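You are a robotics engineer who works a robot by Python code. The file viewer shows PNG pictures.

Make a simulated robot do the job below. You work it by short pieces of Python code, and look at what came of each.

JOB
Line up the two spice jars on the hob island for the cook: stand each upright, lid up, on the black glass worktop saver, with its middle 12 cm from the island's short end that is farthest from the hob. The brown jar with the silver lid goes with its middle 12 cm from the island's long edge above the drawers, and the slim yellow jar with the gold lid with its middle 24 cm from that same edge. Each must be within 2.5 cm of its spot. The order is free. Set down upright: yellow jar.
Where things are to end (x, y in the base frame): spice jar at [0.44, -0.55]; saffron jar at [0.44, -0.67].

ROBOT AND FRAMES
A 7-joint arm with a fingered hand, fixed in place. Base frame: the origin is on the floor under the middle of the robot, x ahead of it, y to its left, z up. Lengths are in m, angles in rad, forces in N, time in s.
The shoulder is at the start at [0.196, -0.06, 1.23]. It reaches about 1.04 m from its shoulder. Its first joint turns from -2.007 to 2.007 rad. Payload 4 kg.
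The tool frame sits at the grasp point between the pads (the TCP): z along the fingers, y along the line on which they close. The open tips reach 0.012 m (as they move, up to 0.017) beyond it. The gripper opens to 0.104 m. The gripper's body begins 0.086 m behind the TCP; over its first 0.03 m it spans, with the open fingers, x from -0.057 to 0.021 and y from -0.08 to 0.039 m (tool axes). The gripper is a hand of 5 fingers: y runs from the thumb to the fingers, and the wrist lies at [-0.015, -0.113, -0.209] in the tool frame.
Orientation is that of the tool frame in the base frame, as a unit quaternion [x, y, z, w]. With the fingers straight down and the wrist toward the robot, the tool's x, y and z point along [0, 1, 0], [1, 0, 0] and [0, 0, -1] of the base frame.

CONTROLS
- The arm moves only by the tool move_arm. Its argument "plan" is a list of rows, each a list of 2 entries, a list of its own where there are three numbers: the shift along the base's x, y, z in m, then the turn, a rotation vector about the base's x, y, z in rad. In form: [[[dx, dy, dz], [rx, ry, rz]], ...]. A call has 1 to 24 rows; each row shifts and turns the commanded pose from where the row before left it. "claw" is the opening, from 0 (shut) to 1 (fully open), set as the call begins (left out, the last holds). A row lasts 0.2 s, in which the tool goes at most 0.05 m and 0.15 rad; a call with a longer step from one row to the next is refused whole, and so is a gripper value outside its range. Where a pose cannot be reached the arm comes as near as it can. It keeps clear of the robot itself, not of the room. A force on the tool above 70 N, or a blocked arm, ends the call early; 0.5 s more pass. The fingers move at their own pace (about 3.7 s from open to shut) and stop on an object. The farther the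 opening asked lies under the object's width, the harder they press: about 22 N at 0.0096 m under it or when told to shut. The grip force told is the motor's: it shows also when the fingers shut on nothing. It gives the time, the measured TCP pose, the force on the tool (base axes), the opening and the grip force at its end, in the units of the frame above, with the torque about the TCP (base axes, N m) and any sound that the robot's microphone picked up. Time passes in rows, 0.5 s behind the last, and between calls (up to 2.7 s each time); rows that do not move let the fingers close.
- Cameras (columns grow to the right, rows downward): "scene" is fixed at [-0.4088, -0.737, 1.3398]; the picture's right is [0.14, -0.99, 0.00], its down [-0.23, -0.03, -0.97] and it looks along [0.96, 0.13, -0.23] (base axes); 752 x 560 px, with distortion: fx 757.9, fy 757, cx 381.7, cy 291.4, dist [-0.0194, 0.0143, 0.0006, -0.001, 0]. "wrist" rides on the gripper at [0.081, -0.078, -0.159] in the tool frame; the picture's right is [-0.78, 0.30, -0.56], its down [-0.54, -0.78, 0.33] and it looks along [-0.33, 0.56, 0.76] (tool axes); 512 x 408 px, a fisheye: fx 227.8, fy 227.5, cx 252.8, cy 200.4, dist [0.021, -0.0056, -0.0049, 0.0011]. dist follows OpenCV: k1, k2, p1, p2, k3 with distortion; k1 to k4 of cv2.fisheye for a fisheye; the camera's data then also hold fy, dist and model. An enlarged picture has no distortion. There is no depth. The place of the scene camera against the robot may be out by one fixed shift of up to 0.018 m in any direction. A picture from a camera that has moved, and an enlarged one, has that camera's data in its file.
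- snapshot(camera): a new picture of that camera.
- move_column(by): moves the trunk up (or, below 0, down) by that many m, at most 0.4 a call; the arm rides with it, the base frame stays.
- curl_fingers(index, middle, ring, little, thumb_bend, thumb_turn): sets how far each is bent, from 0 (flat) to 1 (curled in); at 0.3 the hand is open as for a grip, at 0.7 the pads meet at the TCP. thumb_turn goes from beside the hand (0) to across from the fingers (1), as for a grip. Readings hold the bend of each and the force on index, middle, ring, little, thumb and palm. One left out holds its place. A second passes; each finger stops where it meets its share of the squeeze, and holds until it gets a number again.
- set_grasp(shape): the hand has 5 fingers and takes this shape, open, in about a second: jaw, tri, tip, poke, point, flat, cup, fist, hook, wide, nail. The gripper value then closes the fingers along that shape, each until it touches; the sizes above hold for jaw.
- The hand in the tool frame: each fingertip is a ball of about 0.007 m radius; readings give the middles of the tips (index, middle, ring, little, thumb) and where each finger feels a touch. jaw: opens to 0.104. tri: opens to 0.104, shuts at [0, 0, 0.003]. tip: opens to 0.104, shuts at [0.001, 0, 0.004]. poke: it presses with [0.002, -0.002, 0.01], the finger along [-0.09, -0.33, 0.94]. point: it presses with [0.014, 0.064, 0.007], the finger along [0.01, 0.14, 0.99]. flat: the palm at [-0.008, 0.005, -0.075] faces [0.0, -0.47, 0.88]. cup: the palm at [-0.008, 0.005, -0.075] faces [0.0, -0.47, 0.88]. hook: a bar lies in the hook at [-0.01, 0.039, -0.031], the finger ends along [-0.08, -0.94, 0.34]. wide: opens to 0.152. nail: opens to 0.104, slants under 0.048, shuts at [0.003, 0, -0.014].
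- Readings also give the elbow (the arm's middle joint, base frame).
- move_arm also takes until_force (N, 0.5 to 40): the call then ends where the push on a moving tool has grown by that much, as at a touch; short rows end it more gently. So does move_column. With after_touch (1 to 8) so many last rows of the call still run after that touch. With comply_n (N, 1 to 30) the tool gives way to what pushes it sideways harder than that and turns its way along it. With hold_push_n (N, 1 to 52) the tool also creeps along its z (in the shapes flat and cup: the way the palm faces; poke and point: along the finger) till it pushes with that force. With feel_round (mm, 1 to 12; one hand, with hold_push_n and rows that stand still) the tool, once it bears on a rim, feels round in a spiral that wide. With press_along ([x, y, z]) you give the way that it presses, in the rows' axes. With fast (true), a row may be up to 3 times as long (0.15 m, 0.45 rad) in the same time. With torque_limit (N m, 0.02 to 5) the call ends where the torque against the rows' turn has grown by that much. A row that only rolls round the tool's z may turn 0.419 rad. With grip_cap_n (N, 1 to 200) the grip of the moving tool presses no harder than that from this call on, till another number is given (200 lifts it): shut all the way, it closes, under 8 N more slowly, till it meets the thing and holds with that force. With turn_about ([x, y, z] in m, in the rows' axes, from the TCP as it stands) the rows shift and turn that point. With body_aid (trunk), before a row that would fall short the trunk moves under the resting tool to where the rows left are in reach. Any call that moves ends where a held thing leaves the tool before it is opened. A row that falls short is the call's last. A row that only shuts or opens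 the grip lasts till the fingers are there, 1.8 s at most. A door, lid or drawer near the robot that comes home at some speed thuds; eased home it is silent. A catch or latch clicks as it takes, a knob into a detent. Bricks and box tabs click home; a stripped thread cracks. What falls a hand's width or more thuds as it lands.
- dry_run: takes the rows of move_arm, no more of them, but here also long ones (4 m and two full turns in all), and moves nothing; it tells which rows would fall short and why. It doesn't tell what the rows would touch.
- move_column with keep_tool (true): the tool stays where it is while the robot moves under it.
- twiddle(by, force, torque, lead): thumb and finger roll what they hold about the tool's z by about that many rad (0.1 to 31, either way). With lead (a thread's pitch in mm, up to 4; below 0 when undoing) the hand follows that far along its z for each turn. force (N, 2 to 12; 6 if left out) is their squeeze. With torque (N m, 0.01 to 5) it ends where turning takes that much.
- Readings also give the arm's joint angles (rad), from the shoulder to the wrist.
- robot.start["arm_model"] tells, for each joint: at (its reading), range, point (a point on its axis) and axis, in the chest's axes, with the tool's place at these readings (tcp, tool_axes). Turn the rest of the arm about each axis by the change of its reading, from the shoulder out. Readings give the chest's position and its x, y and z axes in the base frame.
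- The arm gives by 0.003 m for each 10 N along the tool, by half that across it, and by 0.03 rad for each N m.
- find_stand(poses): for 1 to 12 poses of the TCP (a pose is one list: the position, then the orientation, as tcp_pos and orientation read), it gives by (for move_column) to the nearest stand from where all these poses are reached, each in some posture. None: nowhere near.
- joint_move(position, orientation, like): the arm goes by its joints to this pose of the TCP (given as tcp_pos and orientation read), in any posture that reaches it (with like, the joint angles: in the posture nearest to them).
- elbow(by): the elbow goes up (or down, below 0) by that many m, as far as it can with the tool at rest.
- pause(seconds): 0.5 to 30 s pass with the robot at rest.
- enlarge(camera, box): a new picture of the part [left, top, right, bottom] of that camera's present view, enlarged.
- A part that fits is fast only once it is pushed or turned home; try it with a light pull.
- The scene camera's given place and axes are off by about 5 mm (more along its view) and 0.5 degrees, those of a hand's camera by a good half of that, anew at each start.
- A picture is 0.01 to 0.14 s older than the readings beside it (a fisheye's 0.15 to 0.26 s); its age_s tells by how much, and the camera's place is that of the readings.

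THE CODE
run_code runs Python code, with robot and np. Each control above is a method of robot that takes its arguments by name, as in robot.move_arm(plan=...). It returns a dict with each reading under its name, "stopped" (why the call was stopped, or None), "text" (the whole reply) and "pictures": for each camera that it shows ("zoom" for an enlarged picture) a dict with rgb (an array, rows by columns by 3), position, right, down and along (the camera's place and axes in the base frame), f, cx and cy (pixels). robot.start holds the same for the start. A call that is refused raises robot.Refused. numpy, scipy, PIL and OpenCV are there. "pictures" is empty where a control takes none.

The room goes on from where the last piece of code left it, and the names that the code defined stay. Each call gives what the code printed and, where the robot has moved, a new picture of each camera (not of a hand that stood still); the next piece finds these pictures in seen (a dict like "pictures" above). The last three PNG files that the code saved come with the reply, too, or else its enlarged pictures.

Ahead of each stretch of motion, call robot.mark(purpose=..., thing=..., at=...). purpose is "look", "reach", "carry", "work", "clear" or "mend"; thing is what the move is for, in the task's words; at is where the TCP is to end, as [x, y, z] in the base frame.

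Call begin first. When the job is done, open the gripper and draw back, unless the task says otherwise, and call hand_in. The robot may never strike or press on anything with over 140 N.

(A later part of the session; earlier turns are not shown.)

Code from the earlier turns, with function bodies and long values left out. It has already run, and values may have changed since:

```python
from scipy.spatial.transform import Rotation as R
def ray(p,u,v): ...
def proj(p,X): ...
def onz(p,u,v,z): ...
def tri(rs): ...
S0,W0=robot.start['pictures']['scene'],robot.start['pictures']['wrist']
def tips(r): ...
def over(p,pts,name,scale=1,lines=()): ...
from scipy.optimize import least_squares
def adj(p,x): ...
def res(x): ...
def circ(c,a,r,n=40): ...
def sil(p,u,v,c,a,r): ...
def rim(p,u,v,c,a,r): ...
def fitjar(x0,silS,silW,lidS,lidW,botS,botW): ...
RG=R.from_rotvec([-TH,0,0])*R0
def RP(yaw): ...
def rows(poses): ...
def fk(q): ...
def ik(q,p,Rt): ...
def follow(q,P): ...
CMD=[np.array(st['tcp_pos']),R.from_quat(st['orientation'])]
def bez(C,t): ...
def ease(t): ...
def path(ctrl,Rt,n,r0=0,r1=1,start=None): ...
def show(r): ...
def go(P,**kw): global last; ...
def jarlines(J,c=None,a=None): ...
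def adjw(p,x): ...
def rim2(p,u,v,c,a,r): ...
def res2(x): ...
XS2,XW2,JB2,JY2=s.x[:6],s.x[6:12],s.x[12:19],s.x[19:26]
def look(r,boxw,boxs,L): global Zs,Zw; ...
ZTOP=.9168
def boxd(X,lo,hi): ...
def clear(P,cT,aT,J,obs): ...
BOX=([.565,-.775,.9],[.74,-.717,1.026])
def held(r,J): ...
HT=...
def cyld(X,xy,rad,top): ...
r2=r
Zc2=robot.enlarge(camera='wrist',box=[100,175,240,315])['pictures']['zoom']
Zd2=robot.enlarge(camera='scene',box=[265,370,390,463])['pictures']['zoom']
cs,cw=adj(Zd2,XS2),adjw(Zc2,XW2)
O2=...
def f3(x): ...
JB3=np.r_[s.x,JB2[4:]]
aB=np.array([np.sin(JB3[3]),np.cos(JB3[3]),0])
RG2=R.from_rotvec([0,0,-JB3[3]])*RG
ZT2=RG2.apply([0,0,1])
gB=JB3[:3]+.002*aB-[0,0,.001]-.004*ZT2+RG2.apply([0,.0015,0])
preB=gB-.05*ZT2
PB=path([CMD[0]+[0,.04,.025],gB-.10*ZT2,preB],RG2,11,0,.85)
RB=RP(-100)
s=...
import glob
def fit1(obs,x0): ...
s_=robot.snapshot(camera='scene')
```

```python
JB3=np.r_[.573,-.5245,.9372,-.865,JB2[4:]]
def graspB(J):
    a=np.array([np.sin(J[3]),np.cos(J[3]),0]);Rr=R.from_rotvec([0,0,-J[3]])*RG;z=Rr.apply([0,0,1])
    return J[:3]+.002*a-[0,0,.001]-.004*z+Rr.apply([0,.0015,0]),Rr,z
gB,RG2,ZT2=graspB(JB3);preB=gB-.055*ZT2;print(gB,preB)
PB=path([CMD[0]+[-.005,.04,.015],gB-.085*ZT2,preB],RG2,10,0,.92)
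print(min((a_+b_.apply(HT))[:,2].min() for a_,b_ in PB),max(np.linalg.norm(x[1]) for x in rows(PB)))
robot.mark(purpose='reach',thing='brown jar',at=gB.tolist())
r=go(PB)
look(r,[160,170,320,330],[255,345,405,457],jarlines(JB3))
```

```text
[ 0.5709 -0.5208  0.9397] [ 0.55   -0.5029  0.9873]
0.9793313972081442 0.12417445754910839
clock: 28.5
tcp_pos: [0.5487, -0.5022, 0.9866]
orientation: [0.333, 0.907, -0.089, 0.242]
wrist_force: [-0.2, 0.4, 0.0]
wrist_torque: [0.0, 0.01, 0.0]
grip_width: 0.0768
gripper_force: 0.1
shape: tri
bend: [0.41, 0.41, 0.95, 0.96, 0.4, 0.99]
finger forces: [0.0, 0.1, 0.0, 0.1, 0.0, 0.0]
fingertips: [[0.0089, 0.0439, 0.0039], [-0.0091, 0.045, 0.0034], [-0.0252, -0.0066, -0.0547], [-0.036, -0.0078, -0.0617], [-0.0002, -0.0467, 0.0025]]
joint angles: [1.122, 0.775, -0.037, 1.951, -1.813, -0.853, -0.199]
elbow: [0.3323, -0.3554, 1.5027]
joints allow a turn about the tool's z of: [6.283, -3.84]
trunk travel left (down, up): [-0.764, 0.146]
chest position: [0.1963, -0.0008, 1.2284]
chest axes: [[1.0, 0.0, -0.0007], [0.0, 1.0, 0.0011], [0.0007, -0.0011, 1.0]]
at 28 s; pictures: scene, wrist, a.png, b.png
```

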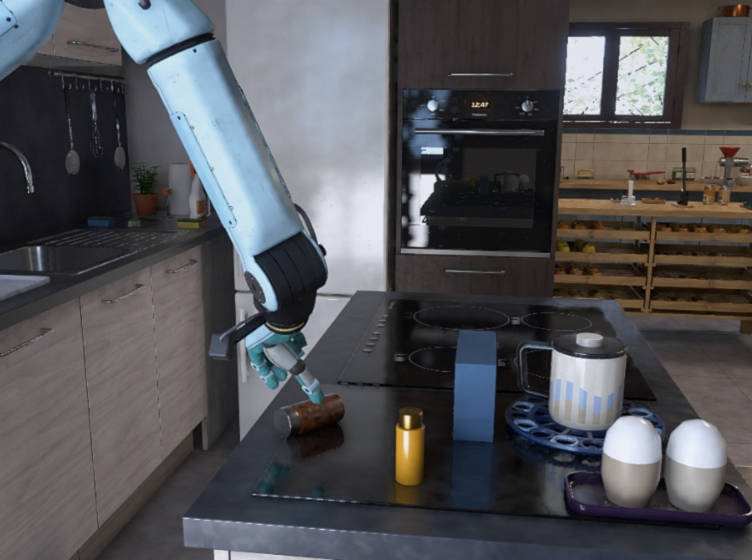

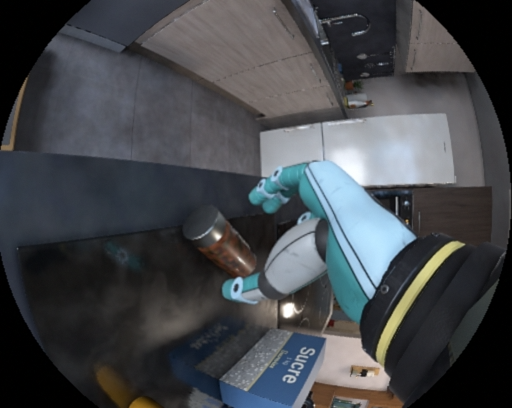

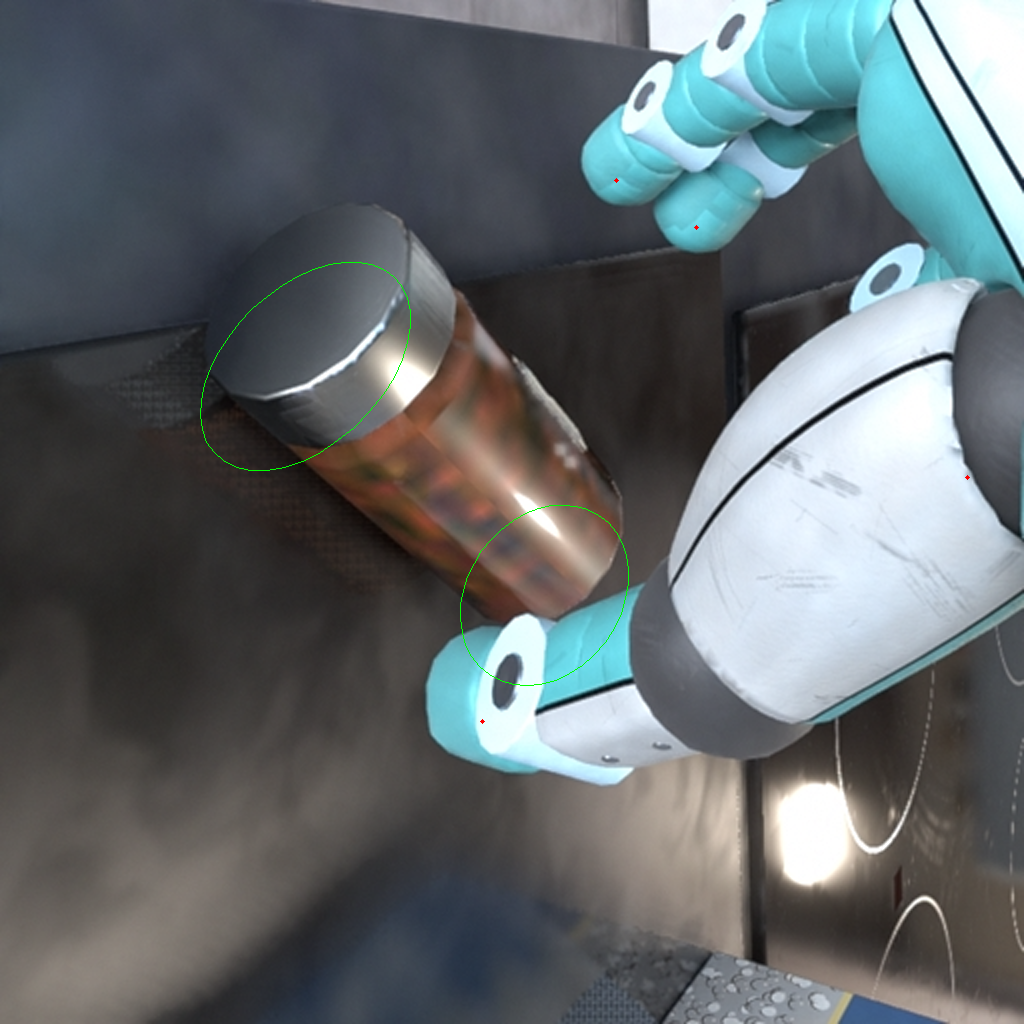

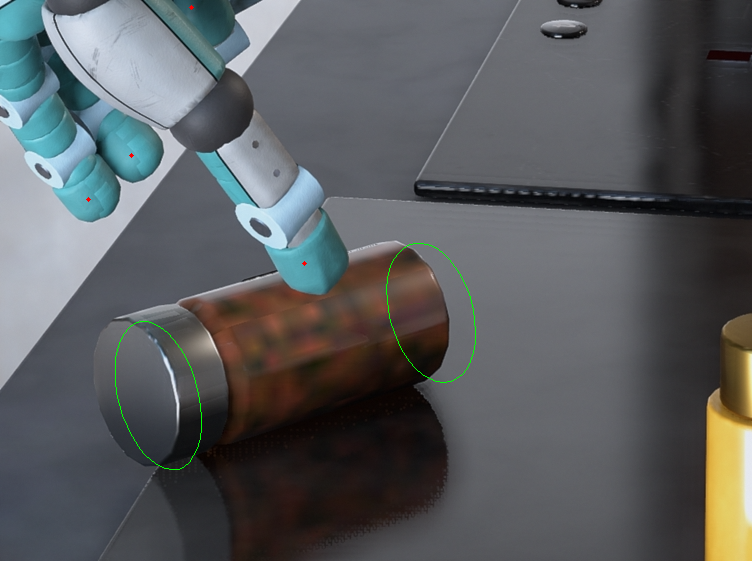

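```python
r3=r
xw=fit1((Zw,2,[(470,305),(605,470),(305,462),(470,601)],[(207,345),(260,245),(350,205),(408,250),(380,330),(300,392),(240,397)],[(623,520),(600,580),(560,616)]),[.575,-.517,-.88])
xs=fit1((Zs,1,[(200,295),(385,243),(230,441),(410,385)],[(94,378),(115,319),(165,360),(178,410),(145,465),(112,438)],[(449,330),(432,272),(442,365)]),[.575,-.517,-.88])
JB4=np.r_[xw[:2],.9372,xw[2],JB2[4:]]
Zw2=adjw(robot.enlarge(camera='wrist',box=[160,170,320,330])['pictures']['zoom'],XW2)
over(Zw2,tips(r),'a.png',2,jarlines(JB4));over(Zs,tips(r),'b.png',1,jarlines(JB4))
```

```text
[ 0.574  -0.5135 -0.8756] [-0.1 -0.8 -0.1 -0.2  0.6  0.2  0.4  0.2  0.3  0.2  0.1  0.8  1.1  0.5]
[ 0.5736 -0.5177 -0.8725] [ 0.1 -0.4 -0.2  0.4  0.3  0.7  0.3  0.3  0.   0.1  0.4  0.7  0.2]
at 28 s; pictures: a.png, b.png
```

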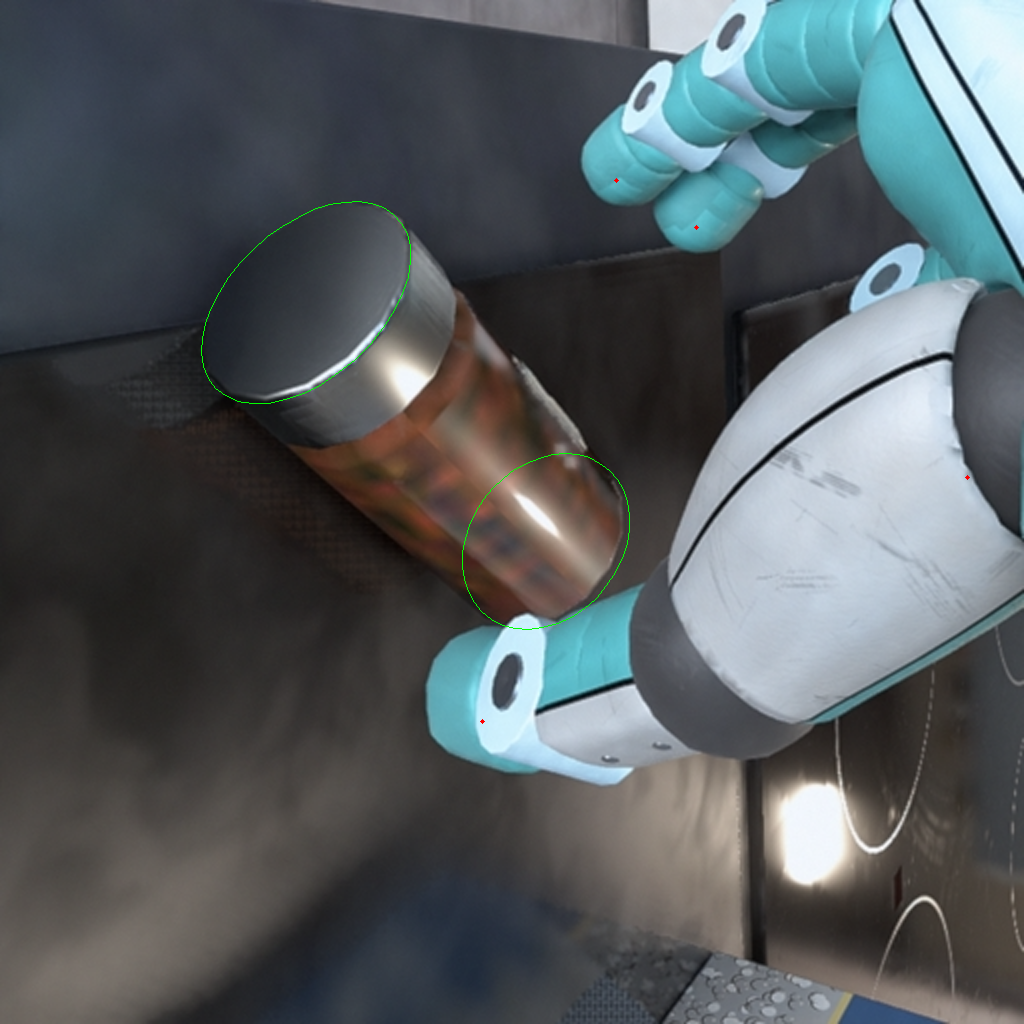

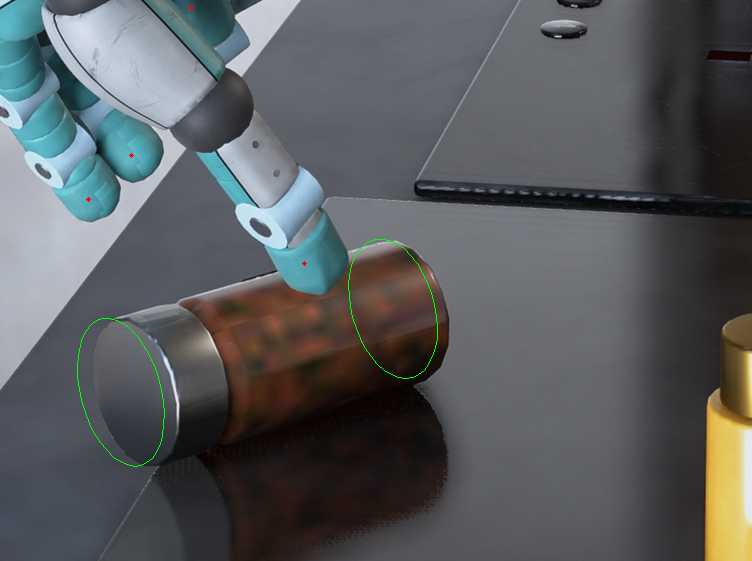

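```python
JB4[1]=-.5143
gB,RG2,ZT2=graspB(JB4);aB=np.array([np.sin(JB4[3]),np.cos(JB4[3]),0]);gB=gB+.002*aB
CMD[0]=np.array(r3['tcp_pos'])
robot.mark(purpose='reach',thing='brown jar',at=gB.tolist())
r=go(path([gB-.03*ZT2,gB],RG2,6));print(gB,tips(r))
look(r,[160,160,320,320],[255,355,405,467],jarlines(JB4))
```

```text
clock: 30.2
tcp_pos: [0.5702, -0.5098, 0.9418]
orientation: [0.329, 0.909, -0.087, 0.242]
wrist_force: [0.5, 0.0, 0.2]
wrist_torque: [0.0, -0.01, 0.01]
grip_width: 0.0768
gripper_force: 0.0
shape: tri
bend: [0.41, 0.41, 0.95, 0.96, 0.4, 0.99]
finger forces: [0.1, 0.0, 0.1, 0.1, 0.1, 0.1]
fingertips: [[0.0089, 0.0439, 0.0039], [-0.0091, 0.045, 0.0034], [-0.0252, -0.0066, -0.0547], [-0.036, -0.0078, -0.0617], [-0.0002, -0.0467, 0.0025]]
joint angles: [1.103, 0.892, -0.021, 1.874, -1.766, -0.829, -0.241]
elbow: [0.3552, -0.3789, 1.4635]
joints allow a turn about the tool's z of: [5.934, -3.84]
trunk travel left (down, up): [-0.764, 0.146]
chest position: [0.1963, -0.0008, 1.2284]
chest axes: [[1.0, 0.0, -0.0007], [0.0, 1.0, 0.0012], [0.0007, -0.0012, 1.0]]
[ 0.5703 -0.5093  0.9397] [[ 0.5938 -0.4724  0.934 ]
 [ 0.6064 -0.4814  0.9434]
 [ 0.5619 -0.5115  1.0018]
 [ 0.5656 -0.5162  1.0132]
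 [ 0.5414 -0.5466  0.9397]]
at 30 s; pictures: scene, wrist, a.png, b.png
```

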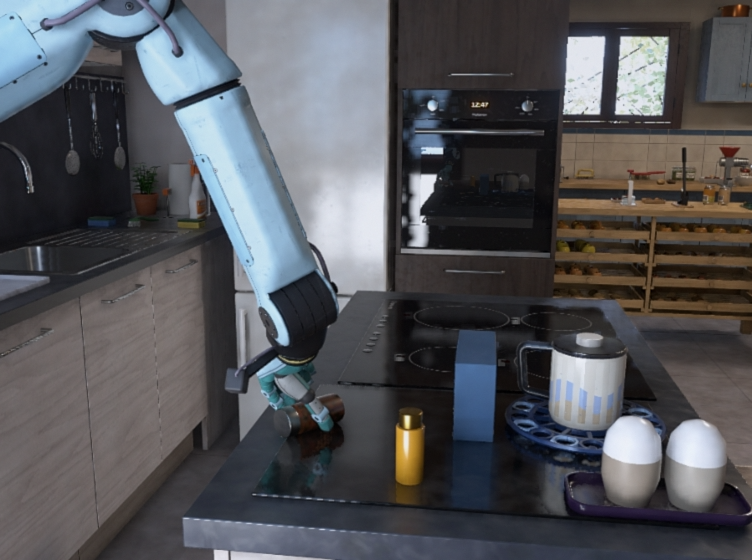

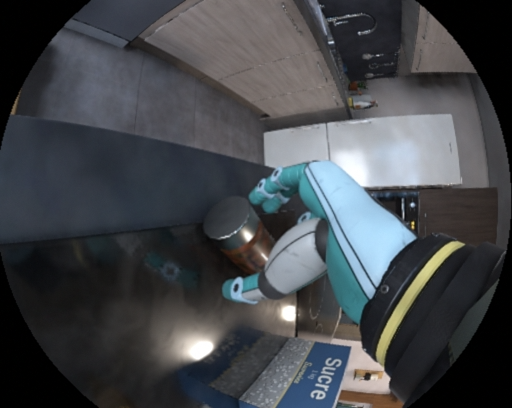

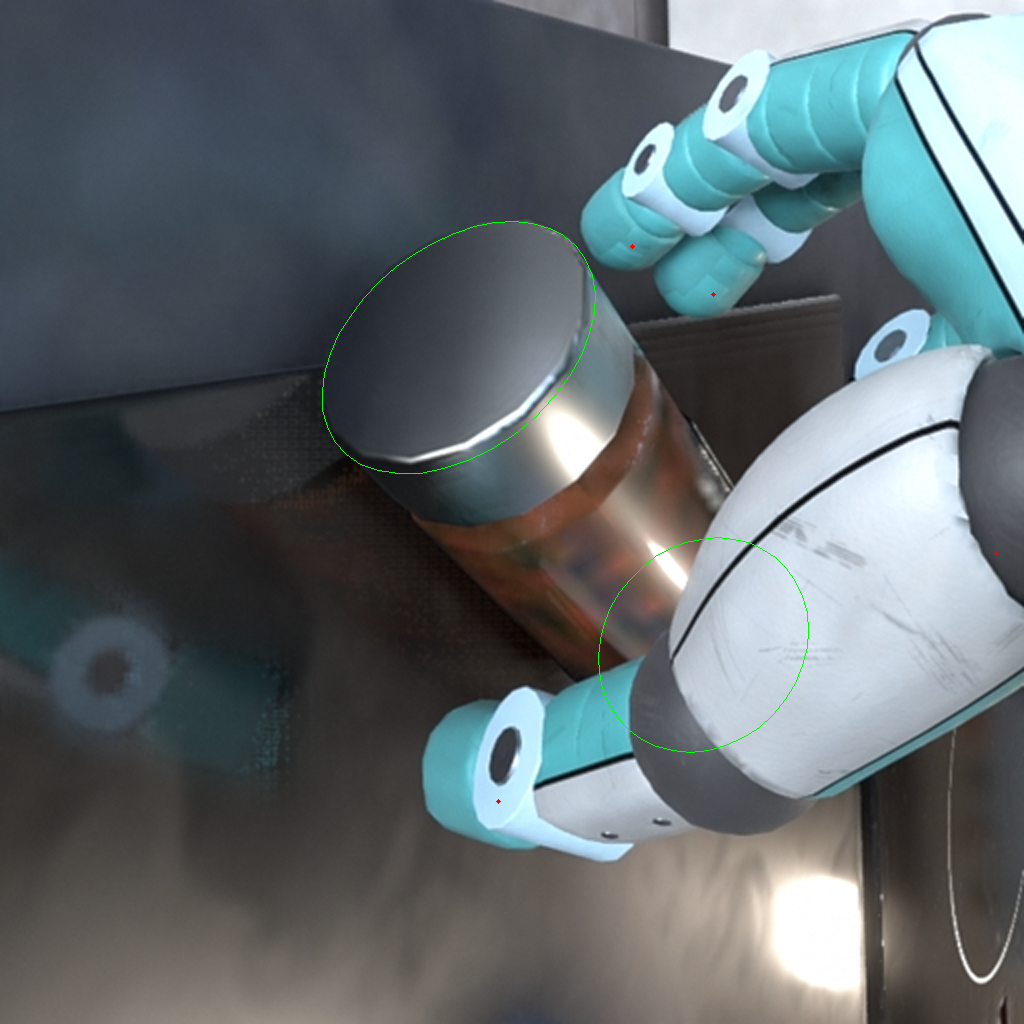

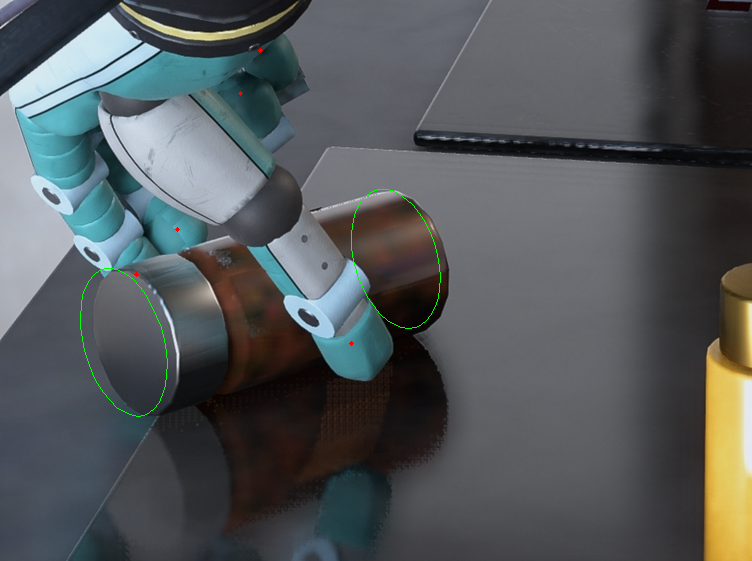

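```python
p=CMD[0]+[0,0,-.003]
r=go([tuple(CMD)]+[(p,RG2)]*8,claw=0,grip_cap_n=14)
look(r,[160,160,320,320],[255,355,405,467],jarlines(JB4));print(tips(r))
rg=r;Rg=R.from_quat(rg['orientation']);pg=np.array(rg['tcp_pos'])
cT=Rg.inv().apply(JB4[:3]-pg);aT=Rg.inv().apply(aB);print(cT,aT)
RB=RP(-90)
plB=np.array([.44,-.55,.915+JB2[4]/2])-RB.apply(cT);hov=plB+[0,0,.02];print(plB)
CMD[0]=pg.copy()
P=path([pg+[0,0,.11],hov+[0,.02,.09],hov],RB,24,.05,1)
YE=([.42,-.69,.9],[.46,-.652,1.006])
clear(P,cT,aT,JB2,[BOX,YE]);print(max(np.linalg.norm(x[1]) for x in rows(P)),(RB*RG2.inv()).magnitude())
```

```text
clock: 32.4
tcp_pos: [0.5698, -0.51, 0.9369]
orientation: [0.329, 0.909, -0.087, 0.242]
wrist_force: [0.1, 0.7, -0.2]
mean force: [-0.11, 0.01, 0.02]
wrist_torque: [0.03, -0.01, 0.01]
grip_width: 0.0346
gripper_force: 14.4
shape: tri
bend: [0.59, 0.59, 0.97, 0.98, 0.55, 1.0]
finger forces: [6.3, 6.8, 0.0, 0.1, 13.3, 0.1]
fingertips: [[0.0088, 0.0209, 0.0038], [-0.0082, 0.0222, 0.0042], [-0.0257, -0.0069, -0.0579], [-0.0364, -0.008, -0.0657], [0.0005, -0.0283, 0.0025]]
touch: [[0.0081, 0.0172, 0.0015], [-0.008, 0.0174, 0.0038], -, -, [-0.0004, -0.0239, 0.0036]]
joint angles: [1.103, 0.899, -0.021, 1.871, -1.763, -0.827, -0.246]
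elbow: [0.3559, -0.3793, 1.4623]
joints allow a turn about the tool's z of: [5.934, -3.84]
trunk travel left (down, up): [-0.764, 0.146]
chest position: [0.1964, -0.0009, 1.2284]
chest axes: [[1.0, 0.0, -0.0007], [0.0, 1.0, 0.0012], [0.0007, -0.0012, 1.0]]
[[ 0.5788 -0.4903  0.9293]
 [ 0.5911 -0.4988  0.9374]
 [ 0.5604 -0.5112  0.9999]
 [ 0.5638 -0.5155  1.012 ]
 [ 0.5523 -0.5323  0.9345]]
[-0.0053 -0.0006  0.0027] [ 0.8678  0.0009 -0.4969]
[ 0.4403 -0.5506  0.9683]
[ 0.57  -0.51   0.937] [(0.157, 0.129, 0.247), (0.165, 0.114, 0.165)] -0.0 0.001 0.117
[ 0.57  -0.51   0.943] [(0.157, 0.129, 0.249), (0.165, 0.115, 0.169)] 0.006 0.006 0.123
[ 0.569 -0.51   0.95 ] [(0.156, 0.129, 0.252), (0.163, 0.113, 0.172)] 0.013 0.013 0.13
[ 0.568 -0.51   0.959] [(0.155, 0.128, 0.257), (0.159, 0.108, 0.175)] 0.021 0.021 0.138
[ 0.566 -0.511  0.969] [(0.153, 0.128, 0.262), (0.154, 0.101, 0.178)] 0.03 0.029 0.147
[ 0.562 -0.511  0.98 ] [(0.151, 0.129, 0.269), (0.148, 0.093, 0.182)] 0.038 0.038 0.157
[ 0.558 -0.512  0.991] [(0.149, 0.132, 0.277), (0.14, 0.085, 0.186)] 0.047 0.047 0.167
[ 0.552 -0.513  1.001] [(0.148, 0.138, 0.287), (0.131, 0.077, 0.19)] 0.055 0.056 0.178
[ 0.544 -0.515  1.011] [(0.146, 0.147, 0.299), (0.121, 0.071, 0.196)] 0.061 0.064 0.188
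[ 0.536 -0.516  1.02 ] [(0.146, 0.15, 0.311), (0.111, 0.069, 0.203)] 0.067 0.073 0.198
[ 0.526 -0.518  1.027] [(0.146, 0.15, 0.325), (0.101, 0.072, 0.21)] 0.071 0.08 0.207
[ 0.516 -0.52   1.033] [(0.146, 0.147, 0.339), (0.092, 0.078, 0.219)] 0.074 0.086 0.216
[ 0.505 -0.523  1.038] [(0.148, 0.136, 0.354), (0.085, 0.085, 0.229)] 0.074 0.087 0.224
[ 0.494 -0.525  1.04 ] [(0.151, 0.129, 0.368), (0.08, 0.079, 0.238)] 0.074 0.088 0.227
[ 0.484 -0.528  1.041] [(0.155, 0.126, 0.374), (0.075, 0.077, 0.248)] 0.072 0.083 0.221
[ 0.475 -0.531  1.04 ] [(0.161, 0.128, 0.376), (0.073, 0.069, 0.257)] 0.068 0.077 0.214
[ 0.466 -0.534  1.037] [(0.166, 0.134, 0.377), (0.072, 0.051, 0.265)] 0.064 0.071 0.208
[ 0.459 -0.537  1.032] [(0.172, 0.143, 0.376), (0.073, 0.037, 0.27)] 0.059 0.065 0.201
[ 0.452 -0.539  1.027] [(0.177, 0.154, 0.374), (0.074, 0.025, 0.267)] 0.053 0.059 0.194
[ 0.448 -0.542  1.02 ] [(0.181, 0.158, 0.37), (0.076, 0.018, 0.262)] 0.046 0.053 0.187
[ 0.444 -0.544  1.013] [(0.184, 0.156, 0.366), (0.077, 0.021, 0.257)] 0.04 0.048 0.181
[ 0.442 -0.546  1.006] [(0.186, 0.156, 0.361), (0.079, 0.026, 0.251)] 0.033 0.043 0.176
[ 0.441 -0.548  0.999] [(0.187, 0.157, 0.356), (0.08, 0.031, 0.245)] 0.027 0.038 0.17
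[ 0.44  -0.55   0.993] [(0.188, 0.158, 0.352), (0.081, 0.035, 0.24)] 0.022 0.034 0.166
[ 0.44  -0.551  0.988] [(0.188, 0.159, 0.349), (0.082, 0.03, 0.236)] 0.018 0.031 0.163
0.15421521632118418 2.6550687186890936
at 32 s; pictures: scene, wrist, a.png, b.png
```

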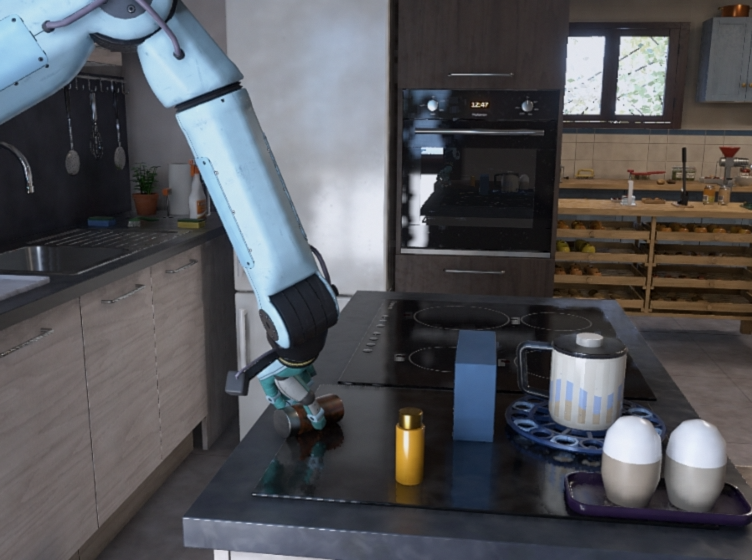

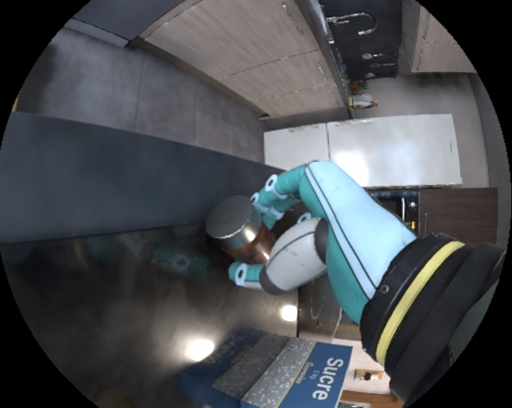

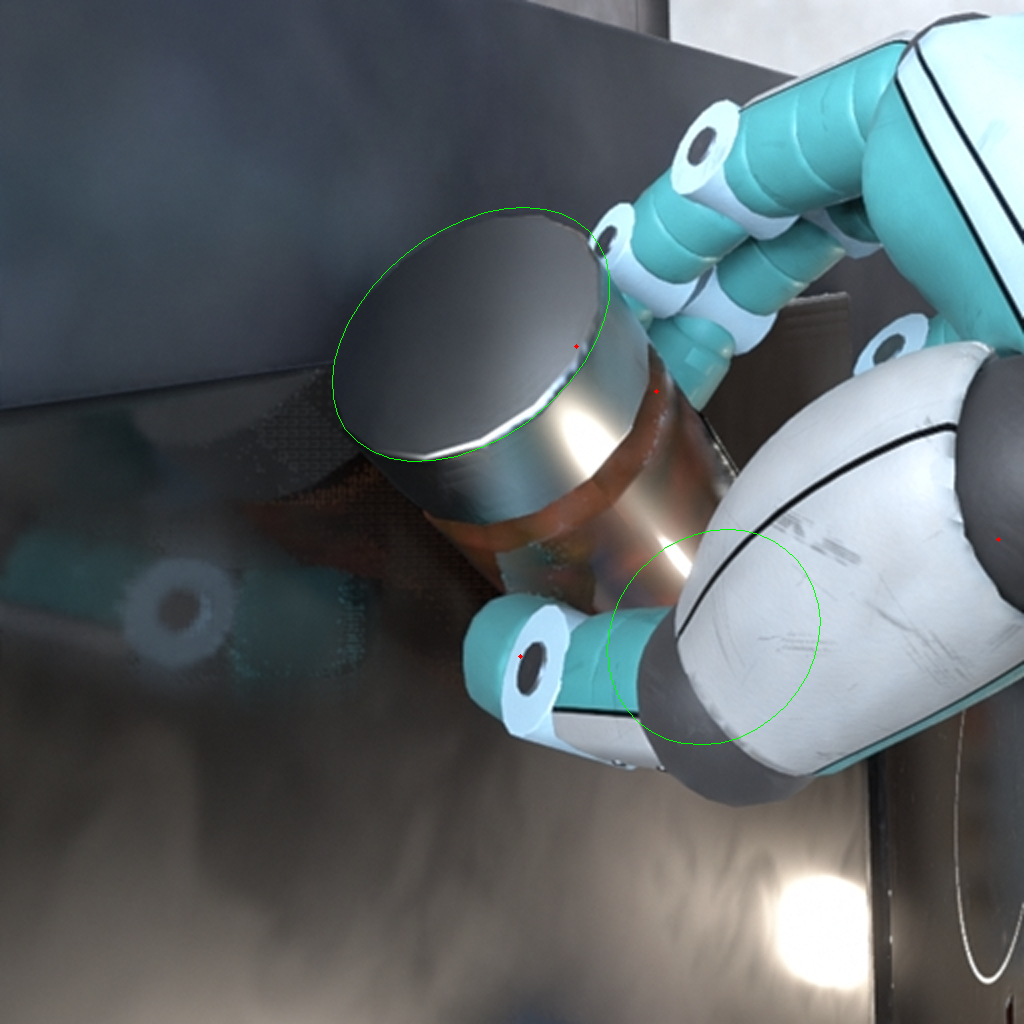

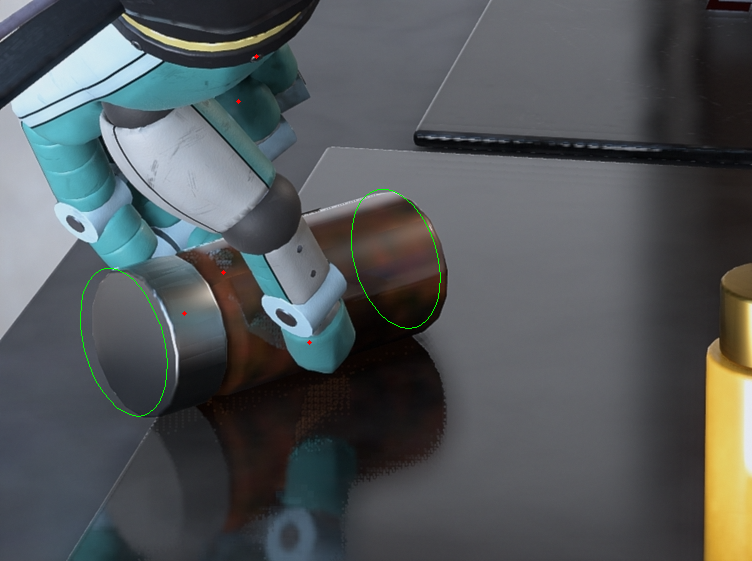

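```python
RB=RP(-85)
plB=np.array([.44,-.55,.915+JB2[4]/2])-RB.apply(cT);hov=plB+[0,0,.02]
P=path([pg+[0,0,.12],hov+[0,.035,.09],hov],RB,24,.03,1)
m=max(np.linalg.norm(x[1]) for x in rows(P));d=robot.dry_run(plan=rows(P))['text'];print(m,d)
if m<.15 and d.startswith('every row'):
    robot.mark(purpose='carry',thing='brown jar',at=plB.tolist())
    r=go(P)
    c,a=held(r,JB2);u,v=proj(adj(S0,XS2),c)[0]
    look(r,[160,160,320,320],[int(u-70),int(v-60),int(u+130),int(v+90)],jarlines(JB2,c,a))
```

```text
0.1476455458366886 every row is in reach
fingertips at the last pose, as now bent (base frame): [[0.451, -0.571, 0.994], [0.442, -0.573, 0.979], [0.378, -0.549, 0.995], [0.366, -0.549, 0.989], [0.441, -0.522, 0.987]]
clock: 37.7
tcp_pos: [0.4411, -0.5507, 0.9876]
orientation: [0.866, 0.039, 0.499, -0.022]
wrist_force: [0.1, 0.3, -0.9]
wrist_torque: [0.0, 0.01, -0.01]
grip_width: 0.0331
gripper_force: 14.0
shape: tri
bend: [0.59, 0.59, 1.0, 1.0, 0.55, 1.0]
finger forces: [6.5, 7.4, 0.0, 0.0, 14.1, 0.0]
fingertips: [[0.0086, 0.0205, 0.0037], [-0.0082, 0.0222, 0.0042], [-0.0255, -0.0039, -0.0662], [-0.0369, -0.0053, -0.0699], [0.0014, -0.029, 0.003]]
touch: [[0.0078, 0.0177, 0.0029], [-0.0078, 0.0168, 0.0035], -, -, [0.001, -0.0247, 0.0026]]
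joint angles: [1.567, 0.916, 0.127, 2.243, -0.824, -1.093, 1.148]
elbow: [0.2016, -0.4206, 1.4571]
joints allow a turn about the tool's z of: [3.316, -5.236]
trunk travel left (down, up): [-0.764, 0.146]
chest position: [0.1962, -0.0009, 1.2279]
chest axes: [[1.0, 0.0, -0.0005], [0.0, 1.0, 0.0013], [0.0005, -0.0013, 1.0]]
held [ 0.4407 -0.5501  0.9816] [0.0053 0.0004 1.    ]
at 38 s; pictures: scene, wrist, a.png, b.png
```

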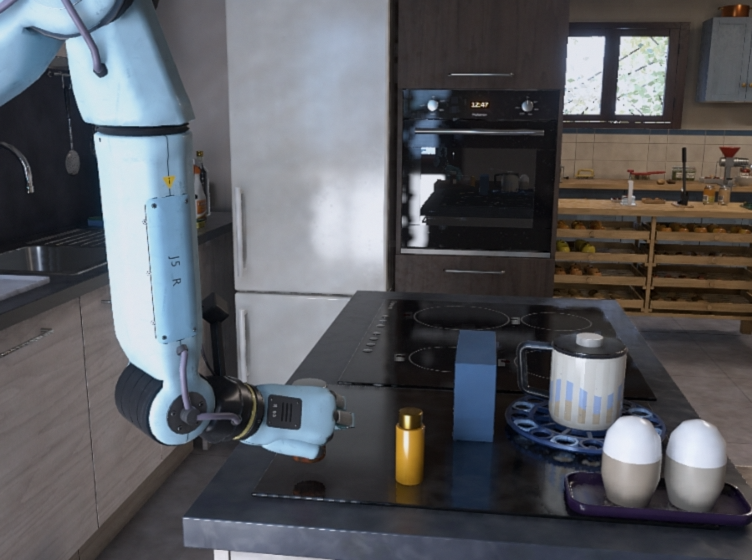

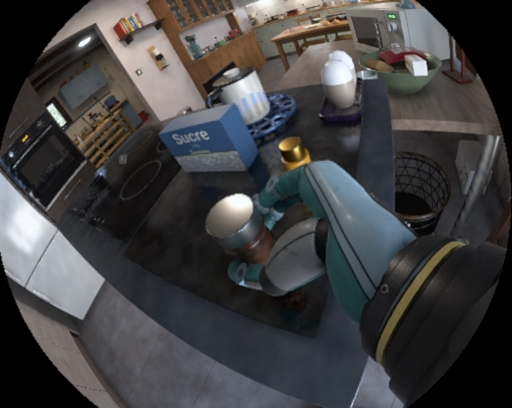

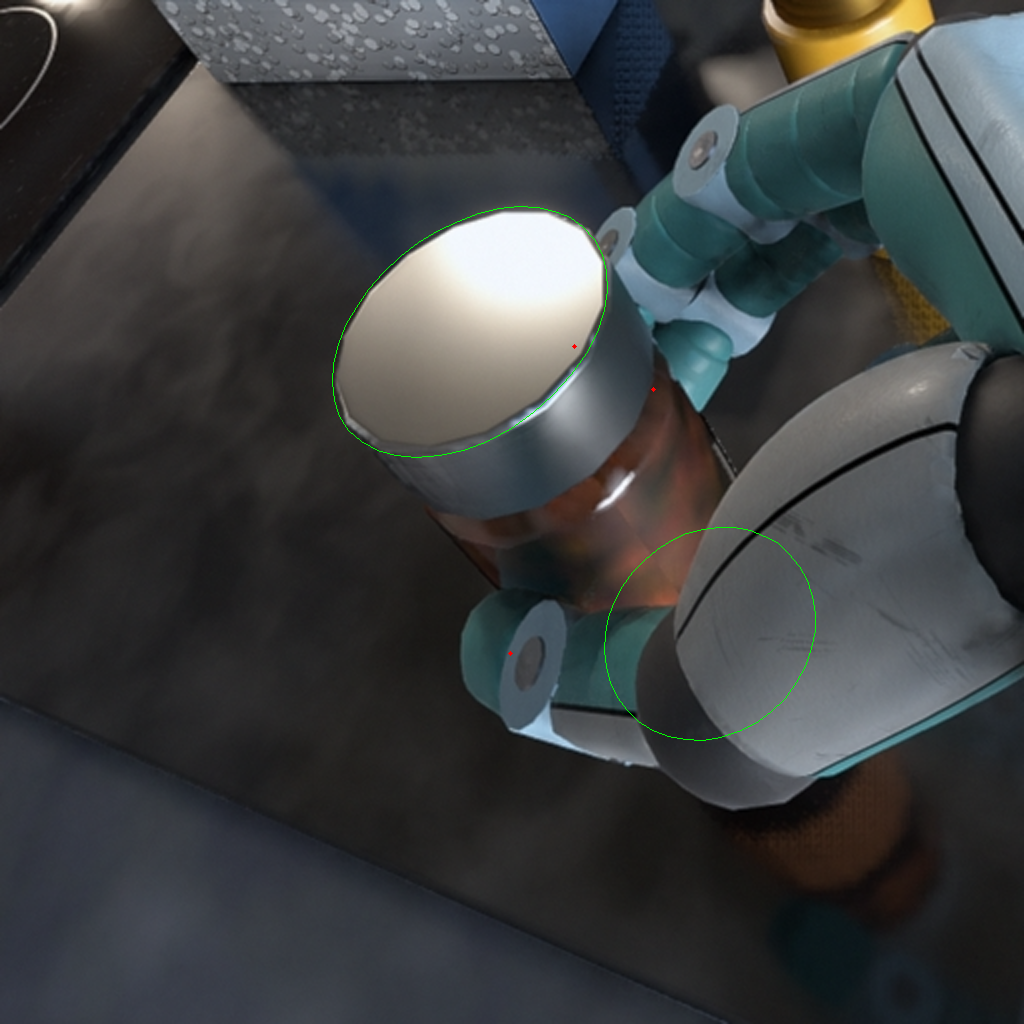

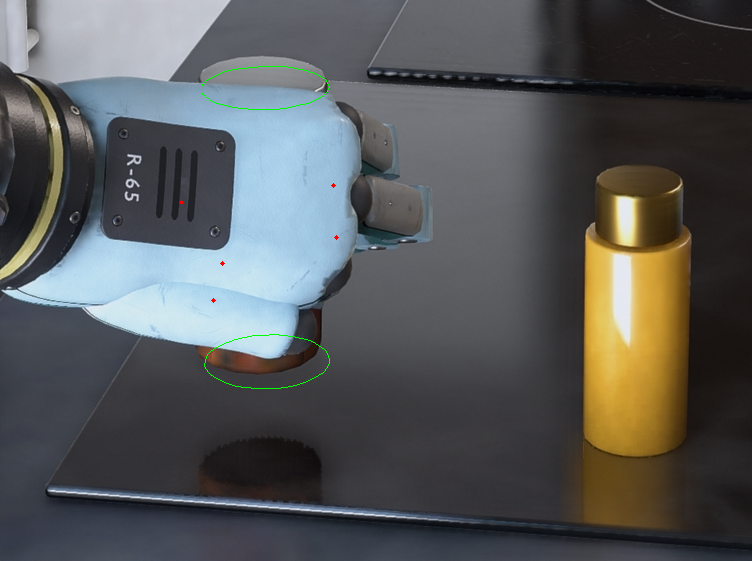

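```python
p=CMD[0].copy();P=[(p-[0,0,d],RB) for d in [0,.005,.01,.014,.017,.019,.021,.023,.025,.027,.029]]
r=go(P,until_force=2.5)
c,a=held(r,JB2)
look(r,[160,160,320,320],[int(u-70),int(v-60),int(u+130),int(v+90)],jarlines(JB2,c,a))
```

```text
clock: 39.7
tcp_pos: [0.4398, -0.5513, 0.9688]
orientation: [0.866, 0.039, 0.499, -0.022]
wrist_force: [-0.3, 0.5, 0.0]
wrist_torque: [0.0, -0.01, 0.01]
grip_width: 0.0331
gripper_force: 13.7
shape: tri
bend: [0.59, 0.59, 1.0, 1.0, 0.55, 1.0]
finger forces: [6.2, 8.2, 0.0, 0.0, 15.2, 0.1]
fingertips: [[0.0086, 0.0205, 0.0037], [-0.0087, 0.0219, 0.0041], [-0.0255, -0.0039, -0.0662], [-0.0369, -0.0053, -0.0699], [0.0002, -0.0292, 0.0033]]
touch: [[0.0077, 0.0166, 0.0033], [-0.0083, 0.0167, 0.0044], -, -, [-0.0001, -0.0239, 0.0035]]
joint angles: [1.566, 0.967, 0.122, 2.22, -0.82, -1.114, 1.126]
elbow: [0.2039, -0.4319, 1.4369]
joints allow a turn about the tool's z of: [3.142, -5.236]
trunk travel left (down, up): [-0.764, 0.146]
chest position: [0.1962, -0.0009, 1.2279]
chest axes: [[1.0, 0.0, -0.0005], [0.0, 1.0, 0.0012], [0.0005, -0.0012, 1.0]]
stopped in row 8: the force on the tool changed by as much as was asked; the commanded pose now lies on the row's line, as far along as the tool got
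held [ 0.4394 -0.5507  0.9628] [0.0053 0.0004 1.    ]
at 40 s; pictures: scene, wrist, a.png, b.png
```

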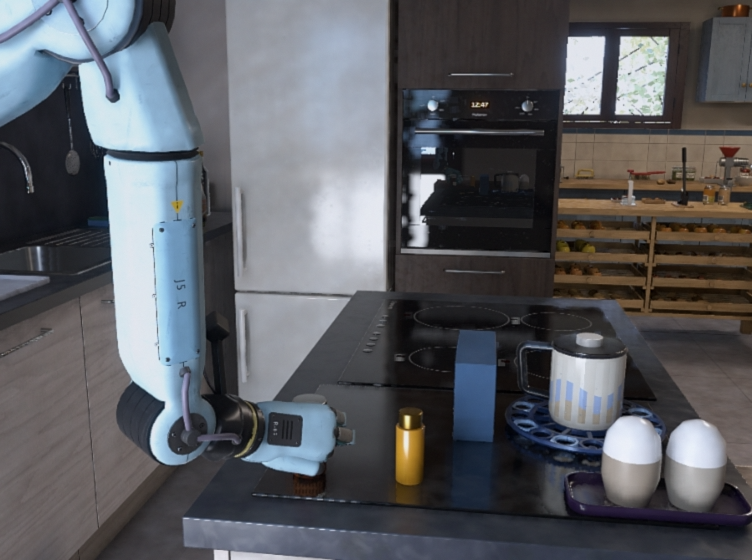

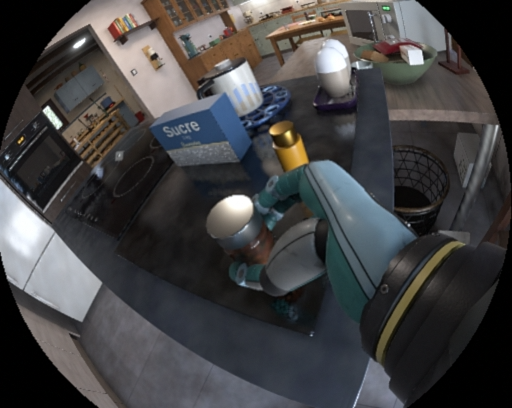

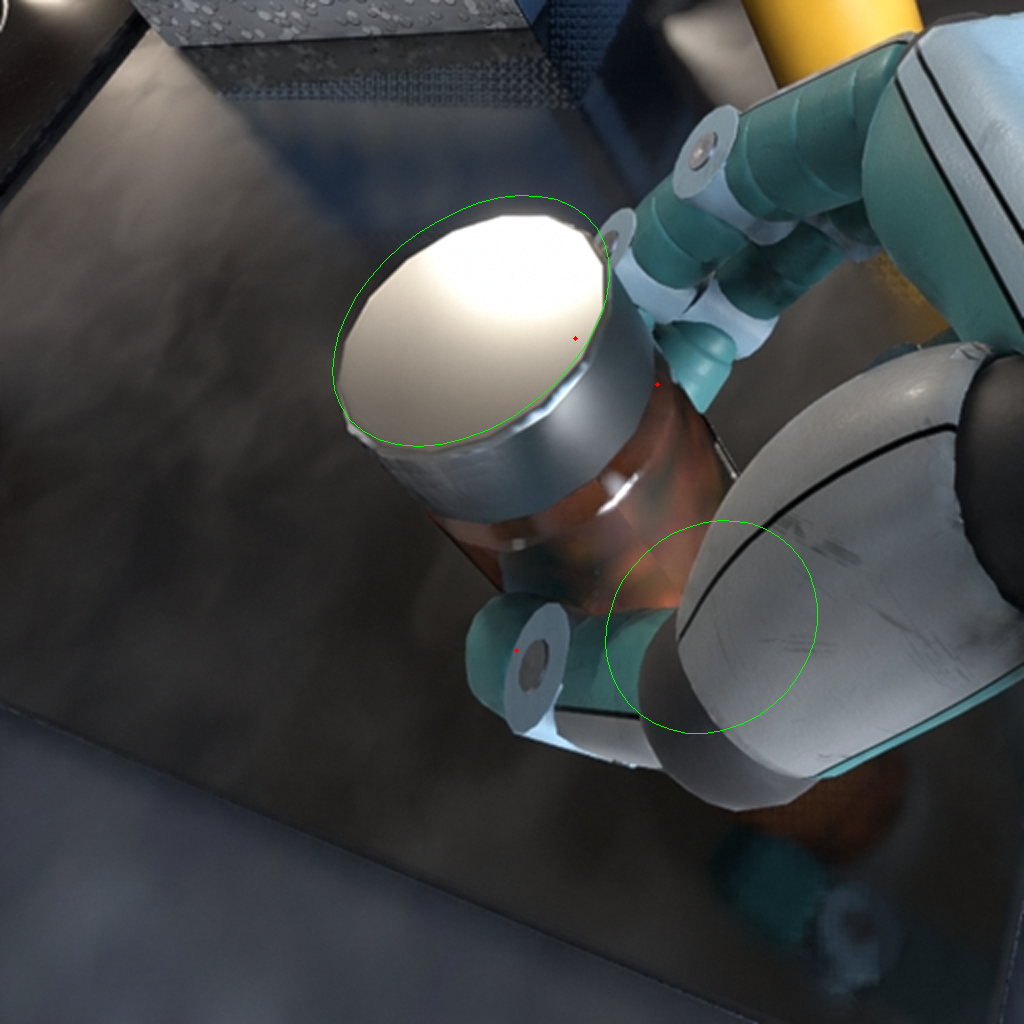

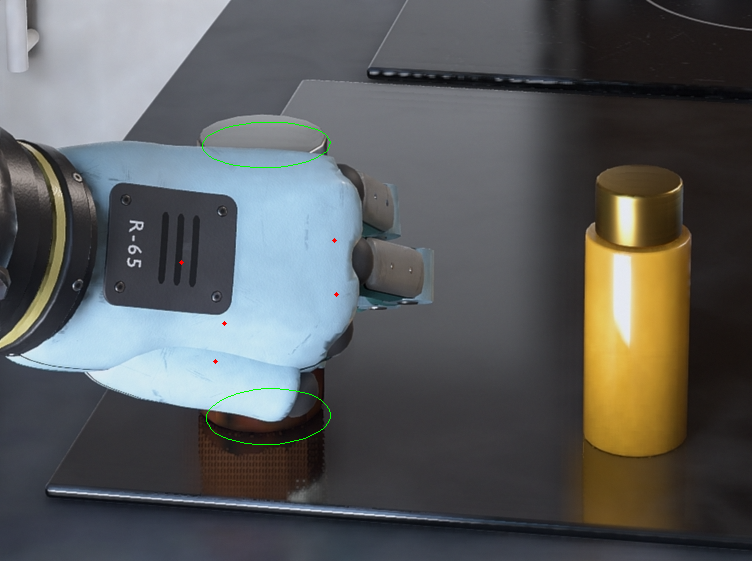

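```python
p=CMD[0].copy();ZB=RB.apply([0,0,1]);q=p-.05*ZB+[0,.01,.13]
P=path([p-.05*ZB+[0,0,.03],q],RB,8)
d=robot.dry_run(plan=rows(P))['text'];print(d)
robot.mark(purpose='clear',thing='brown jar',at=q.tolist())
r=go([tuple(CMD),tuple(CMD)],claw=.8)
if d.startswith('every') and r['grip_width']>.07:
    r=go(P)
    look(r,[150,90,390,330],[170,360,450,560],jarlines(JB2,[.44,-.55,ZTOP+JB2[4]/2],[0,0,1])+jarlines(JY2,[.44,-.67,ZTOP+JY2[4]/2],[0,0,1]))
```

```text
every row is in reach
fingertips at the last pose, as now bent (base frame): [[0.407, -0.565, 1.128], [0.399, -0.566, 1.114], [0.328, -0.546, 1.135], [0.319, -0.546, 1.126], [0.398, -0.515, 1.122]]
clock: 41.7
tcp_pos: [0.4401, -0.5511, 0.9687]
orientation: [0.866, 0.039, 0.499, -0.022]
wrist_force: [-0.4, -0.6, -0.1]
mean force: [-0.1, -0.04, 0.03]
wrist_torque: [0.03, -0.02, 0.01]
grip_width: 0.0842
gripper_force: 0.0
shape: tri
bend: [0.38, 0.38, 0.95, 0.96, 0.38, 0.98]
finger forces: [0.0, 0.0, 0.0, 0.0, 0.0, 0.0]
fingertips: [[0.0093, 0.0474, 0.0042], [-0.0095, 0.0489, 0.0038], [-0.0248, -0.0067, -0.0563], [-0.0352, -0.0079, -0.0625], [0.0002, -0.0497, 0.003]]
joint angles: [1.566, 0.967, 0.122, 2.222, -0.819, -1.114, 1.126]
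elbow: [0.2039, -0.4319, 1.4369]
joints allow a turn about the tool's z of: [3.142, -5.236]
trunk travel left (down, up): [-0.764, 0.146]
chest position: [0.1962, -0.0009, 1.2279]
chest axes: [[1.0, 0.0, -0.0005], [0.0, 1.0, 0.0012], [0.0005, -0.0012, 1.0]]
clock: 43.9
tcp_pos: [0.3984, -0.5446, 1.124]
orientation: [0.865, 0.037, 0.5, -0.022]
wrist_force: [0.0, 0.7, -0.8]
wrist_torque: [0.04, 0.02, 0.01]
grip_width: 0.0841
gripper_force: 0.0
shape: tri
bend: [0.38, 0.38, 0.95, 0.96, 0.38, 0.98]
finger forces: [0.0, 0.0, 0.0, 0.0, 0.0, 0.1]
fingertips: [[0.0093, 0.0474, 0.0042], [-0.0095, 0.0489, 0.0038], [-0.0248, -0.0066, -0.0546], [-0.0352, -0.0079, -0.0625], [0.0002, -0.0497, 0.003]]
joint angles: [1.662, 0.552, 0.113, 2.346, -1.038, -0.974, 1.436]
elbow: [0.1765, -0.3143, 1.5718]
joints allow a turn about the tool's z of: [0.698, -5.236]
trunk travel left (down, up): [-0.764, 0.146]
chest position: [0.1961, -0.0007, 1.2279]
chest axes: [[1.0, 0.0, -0.0004], [0.0, 1.0, 0.001], [0.0004, -0.001, 1.0]]
at 44 s; pictures: scene, wrist, a.png, b.png
```

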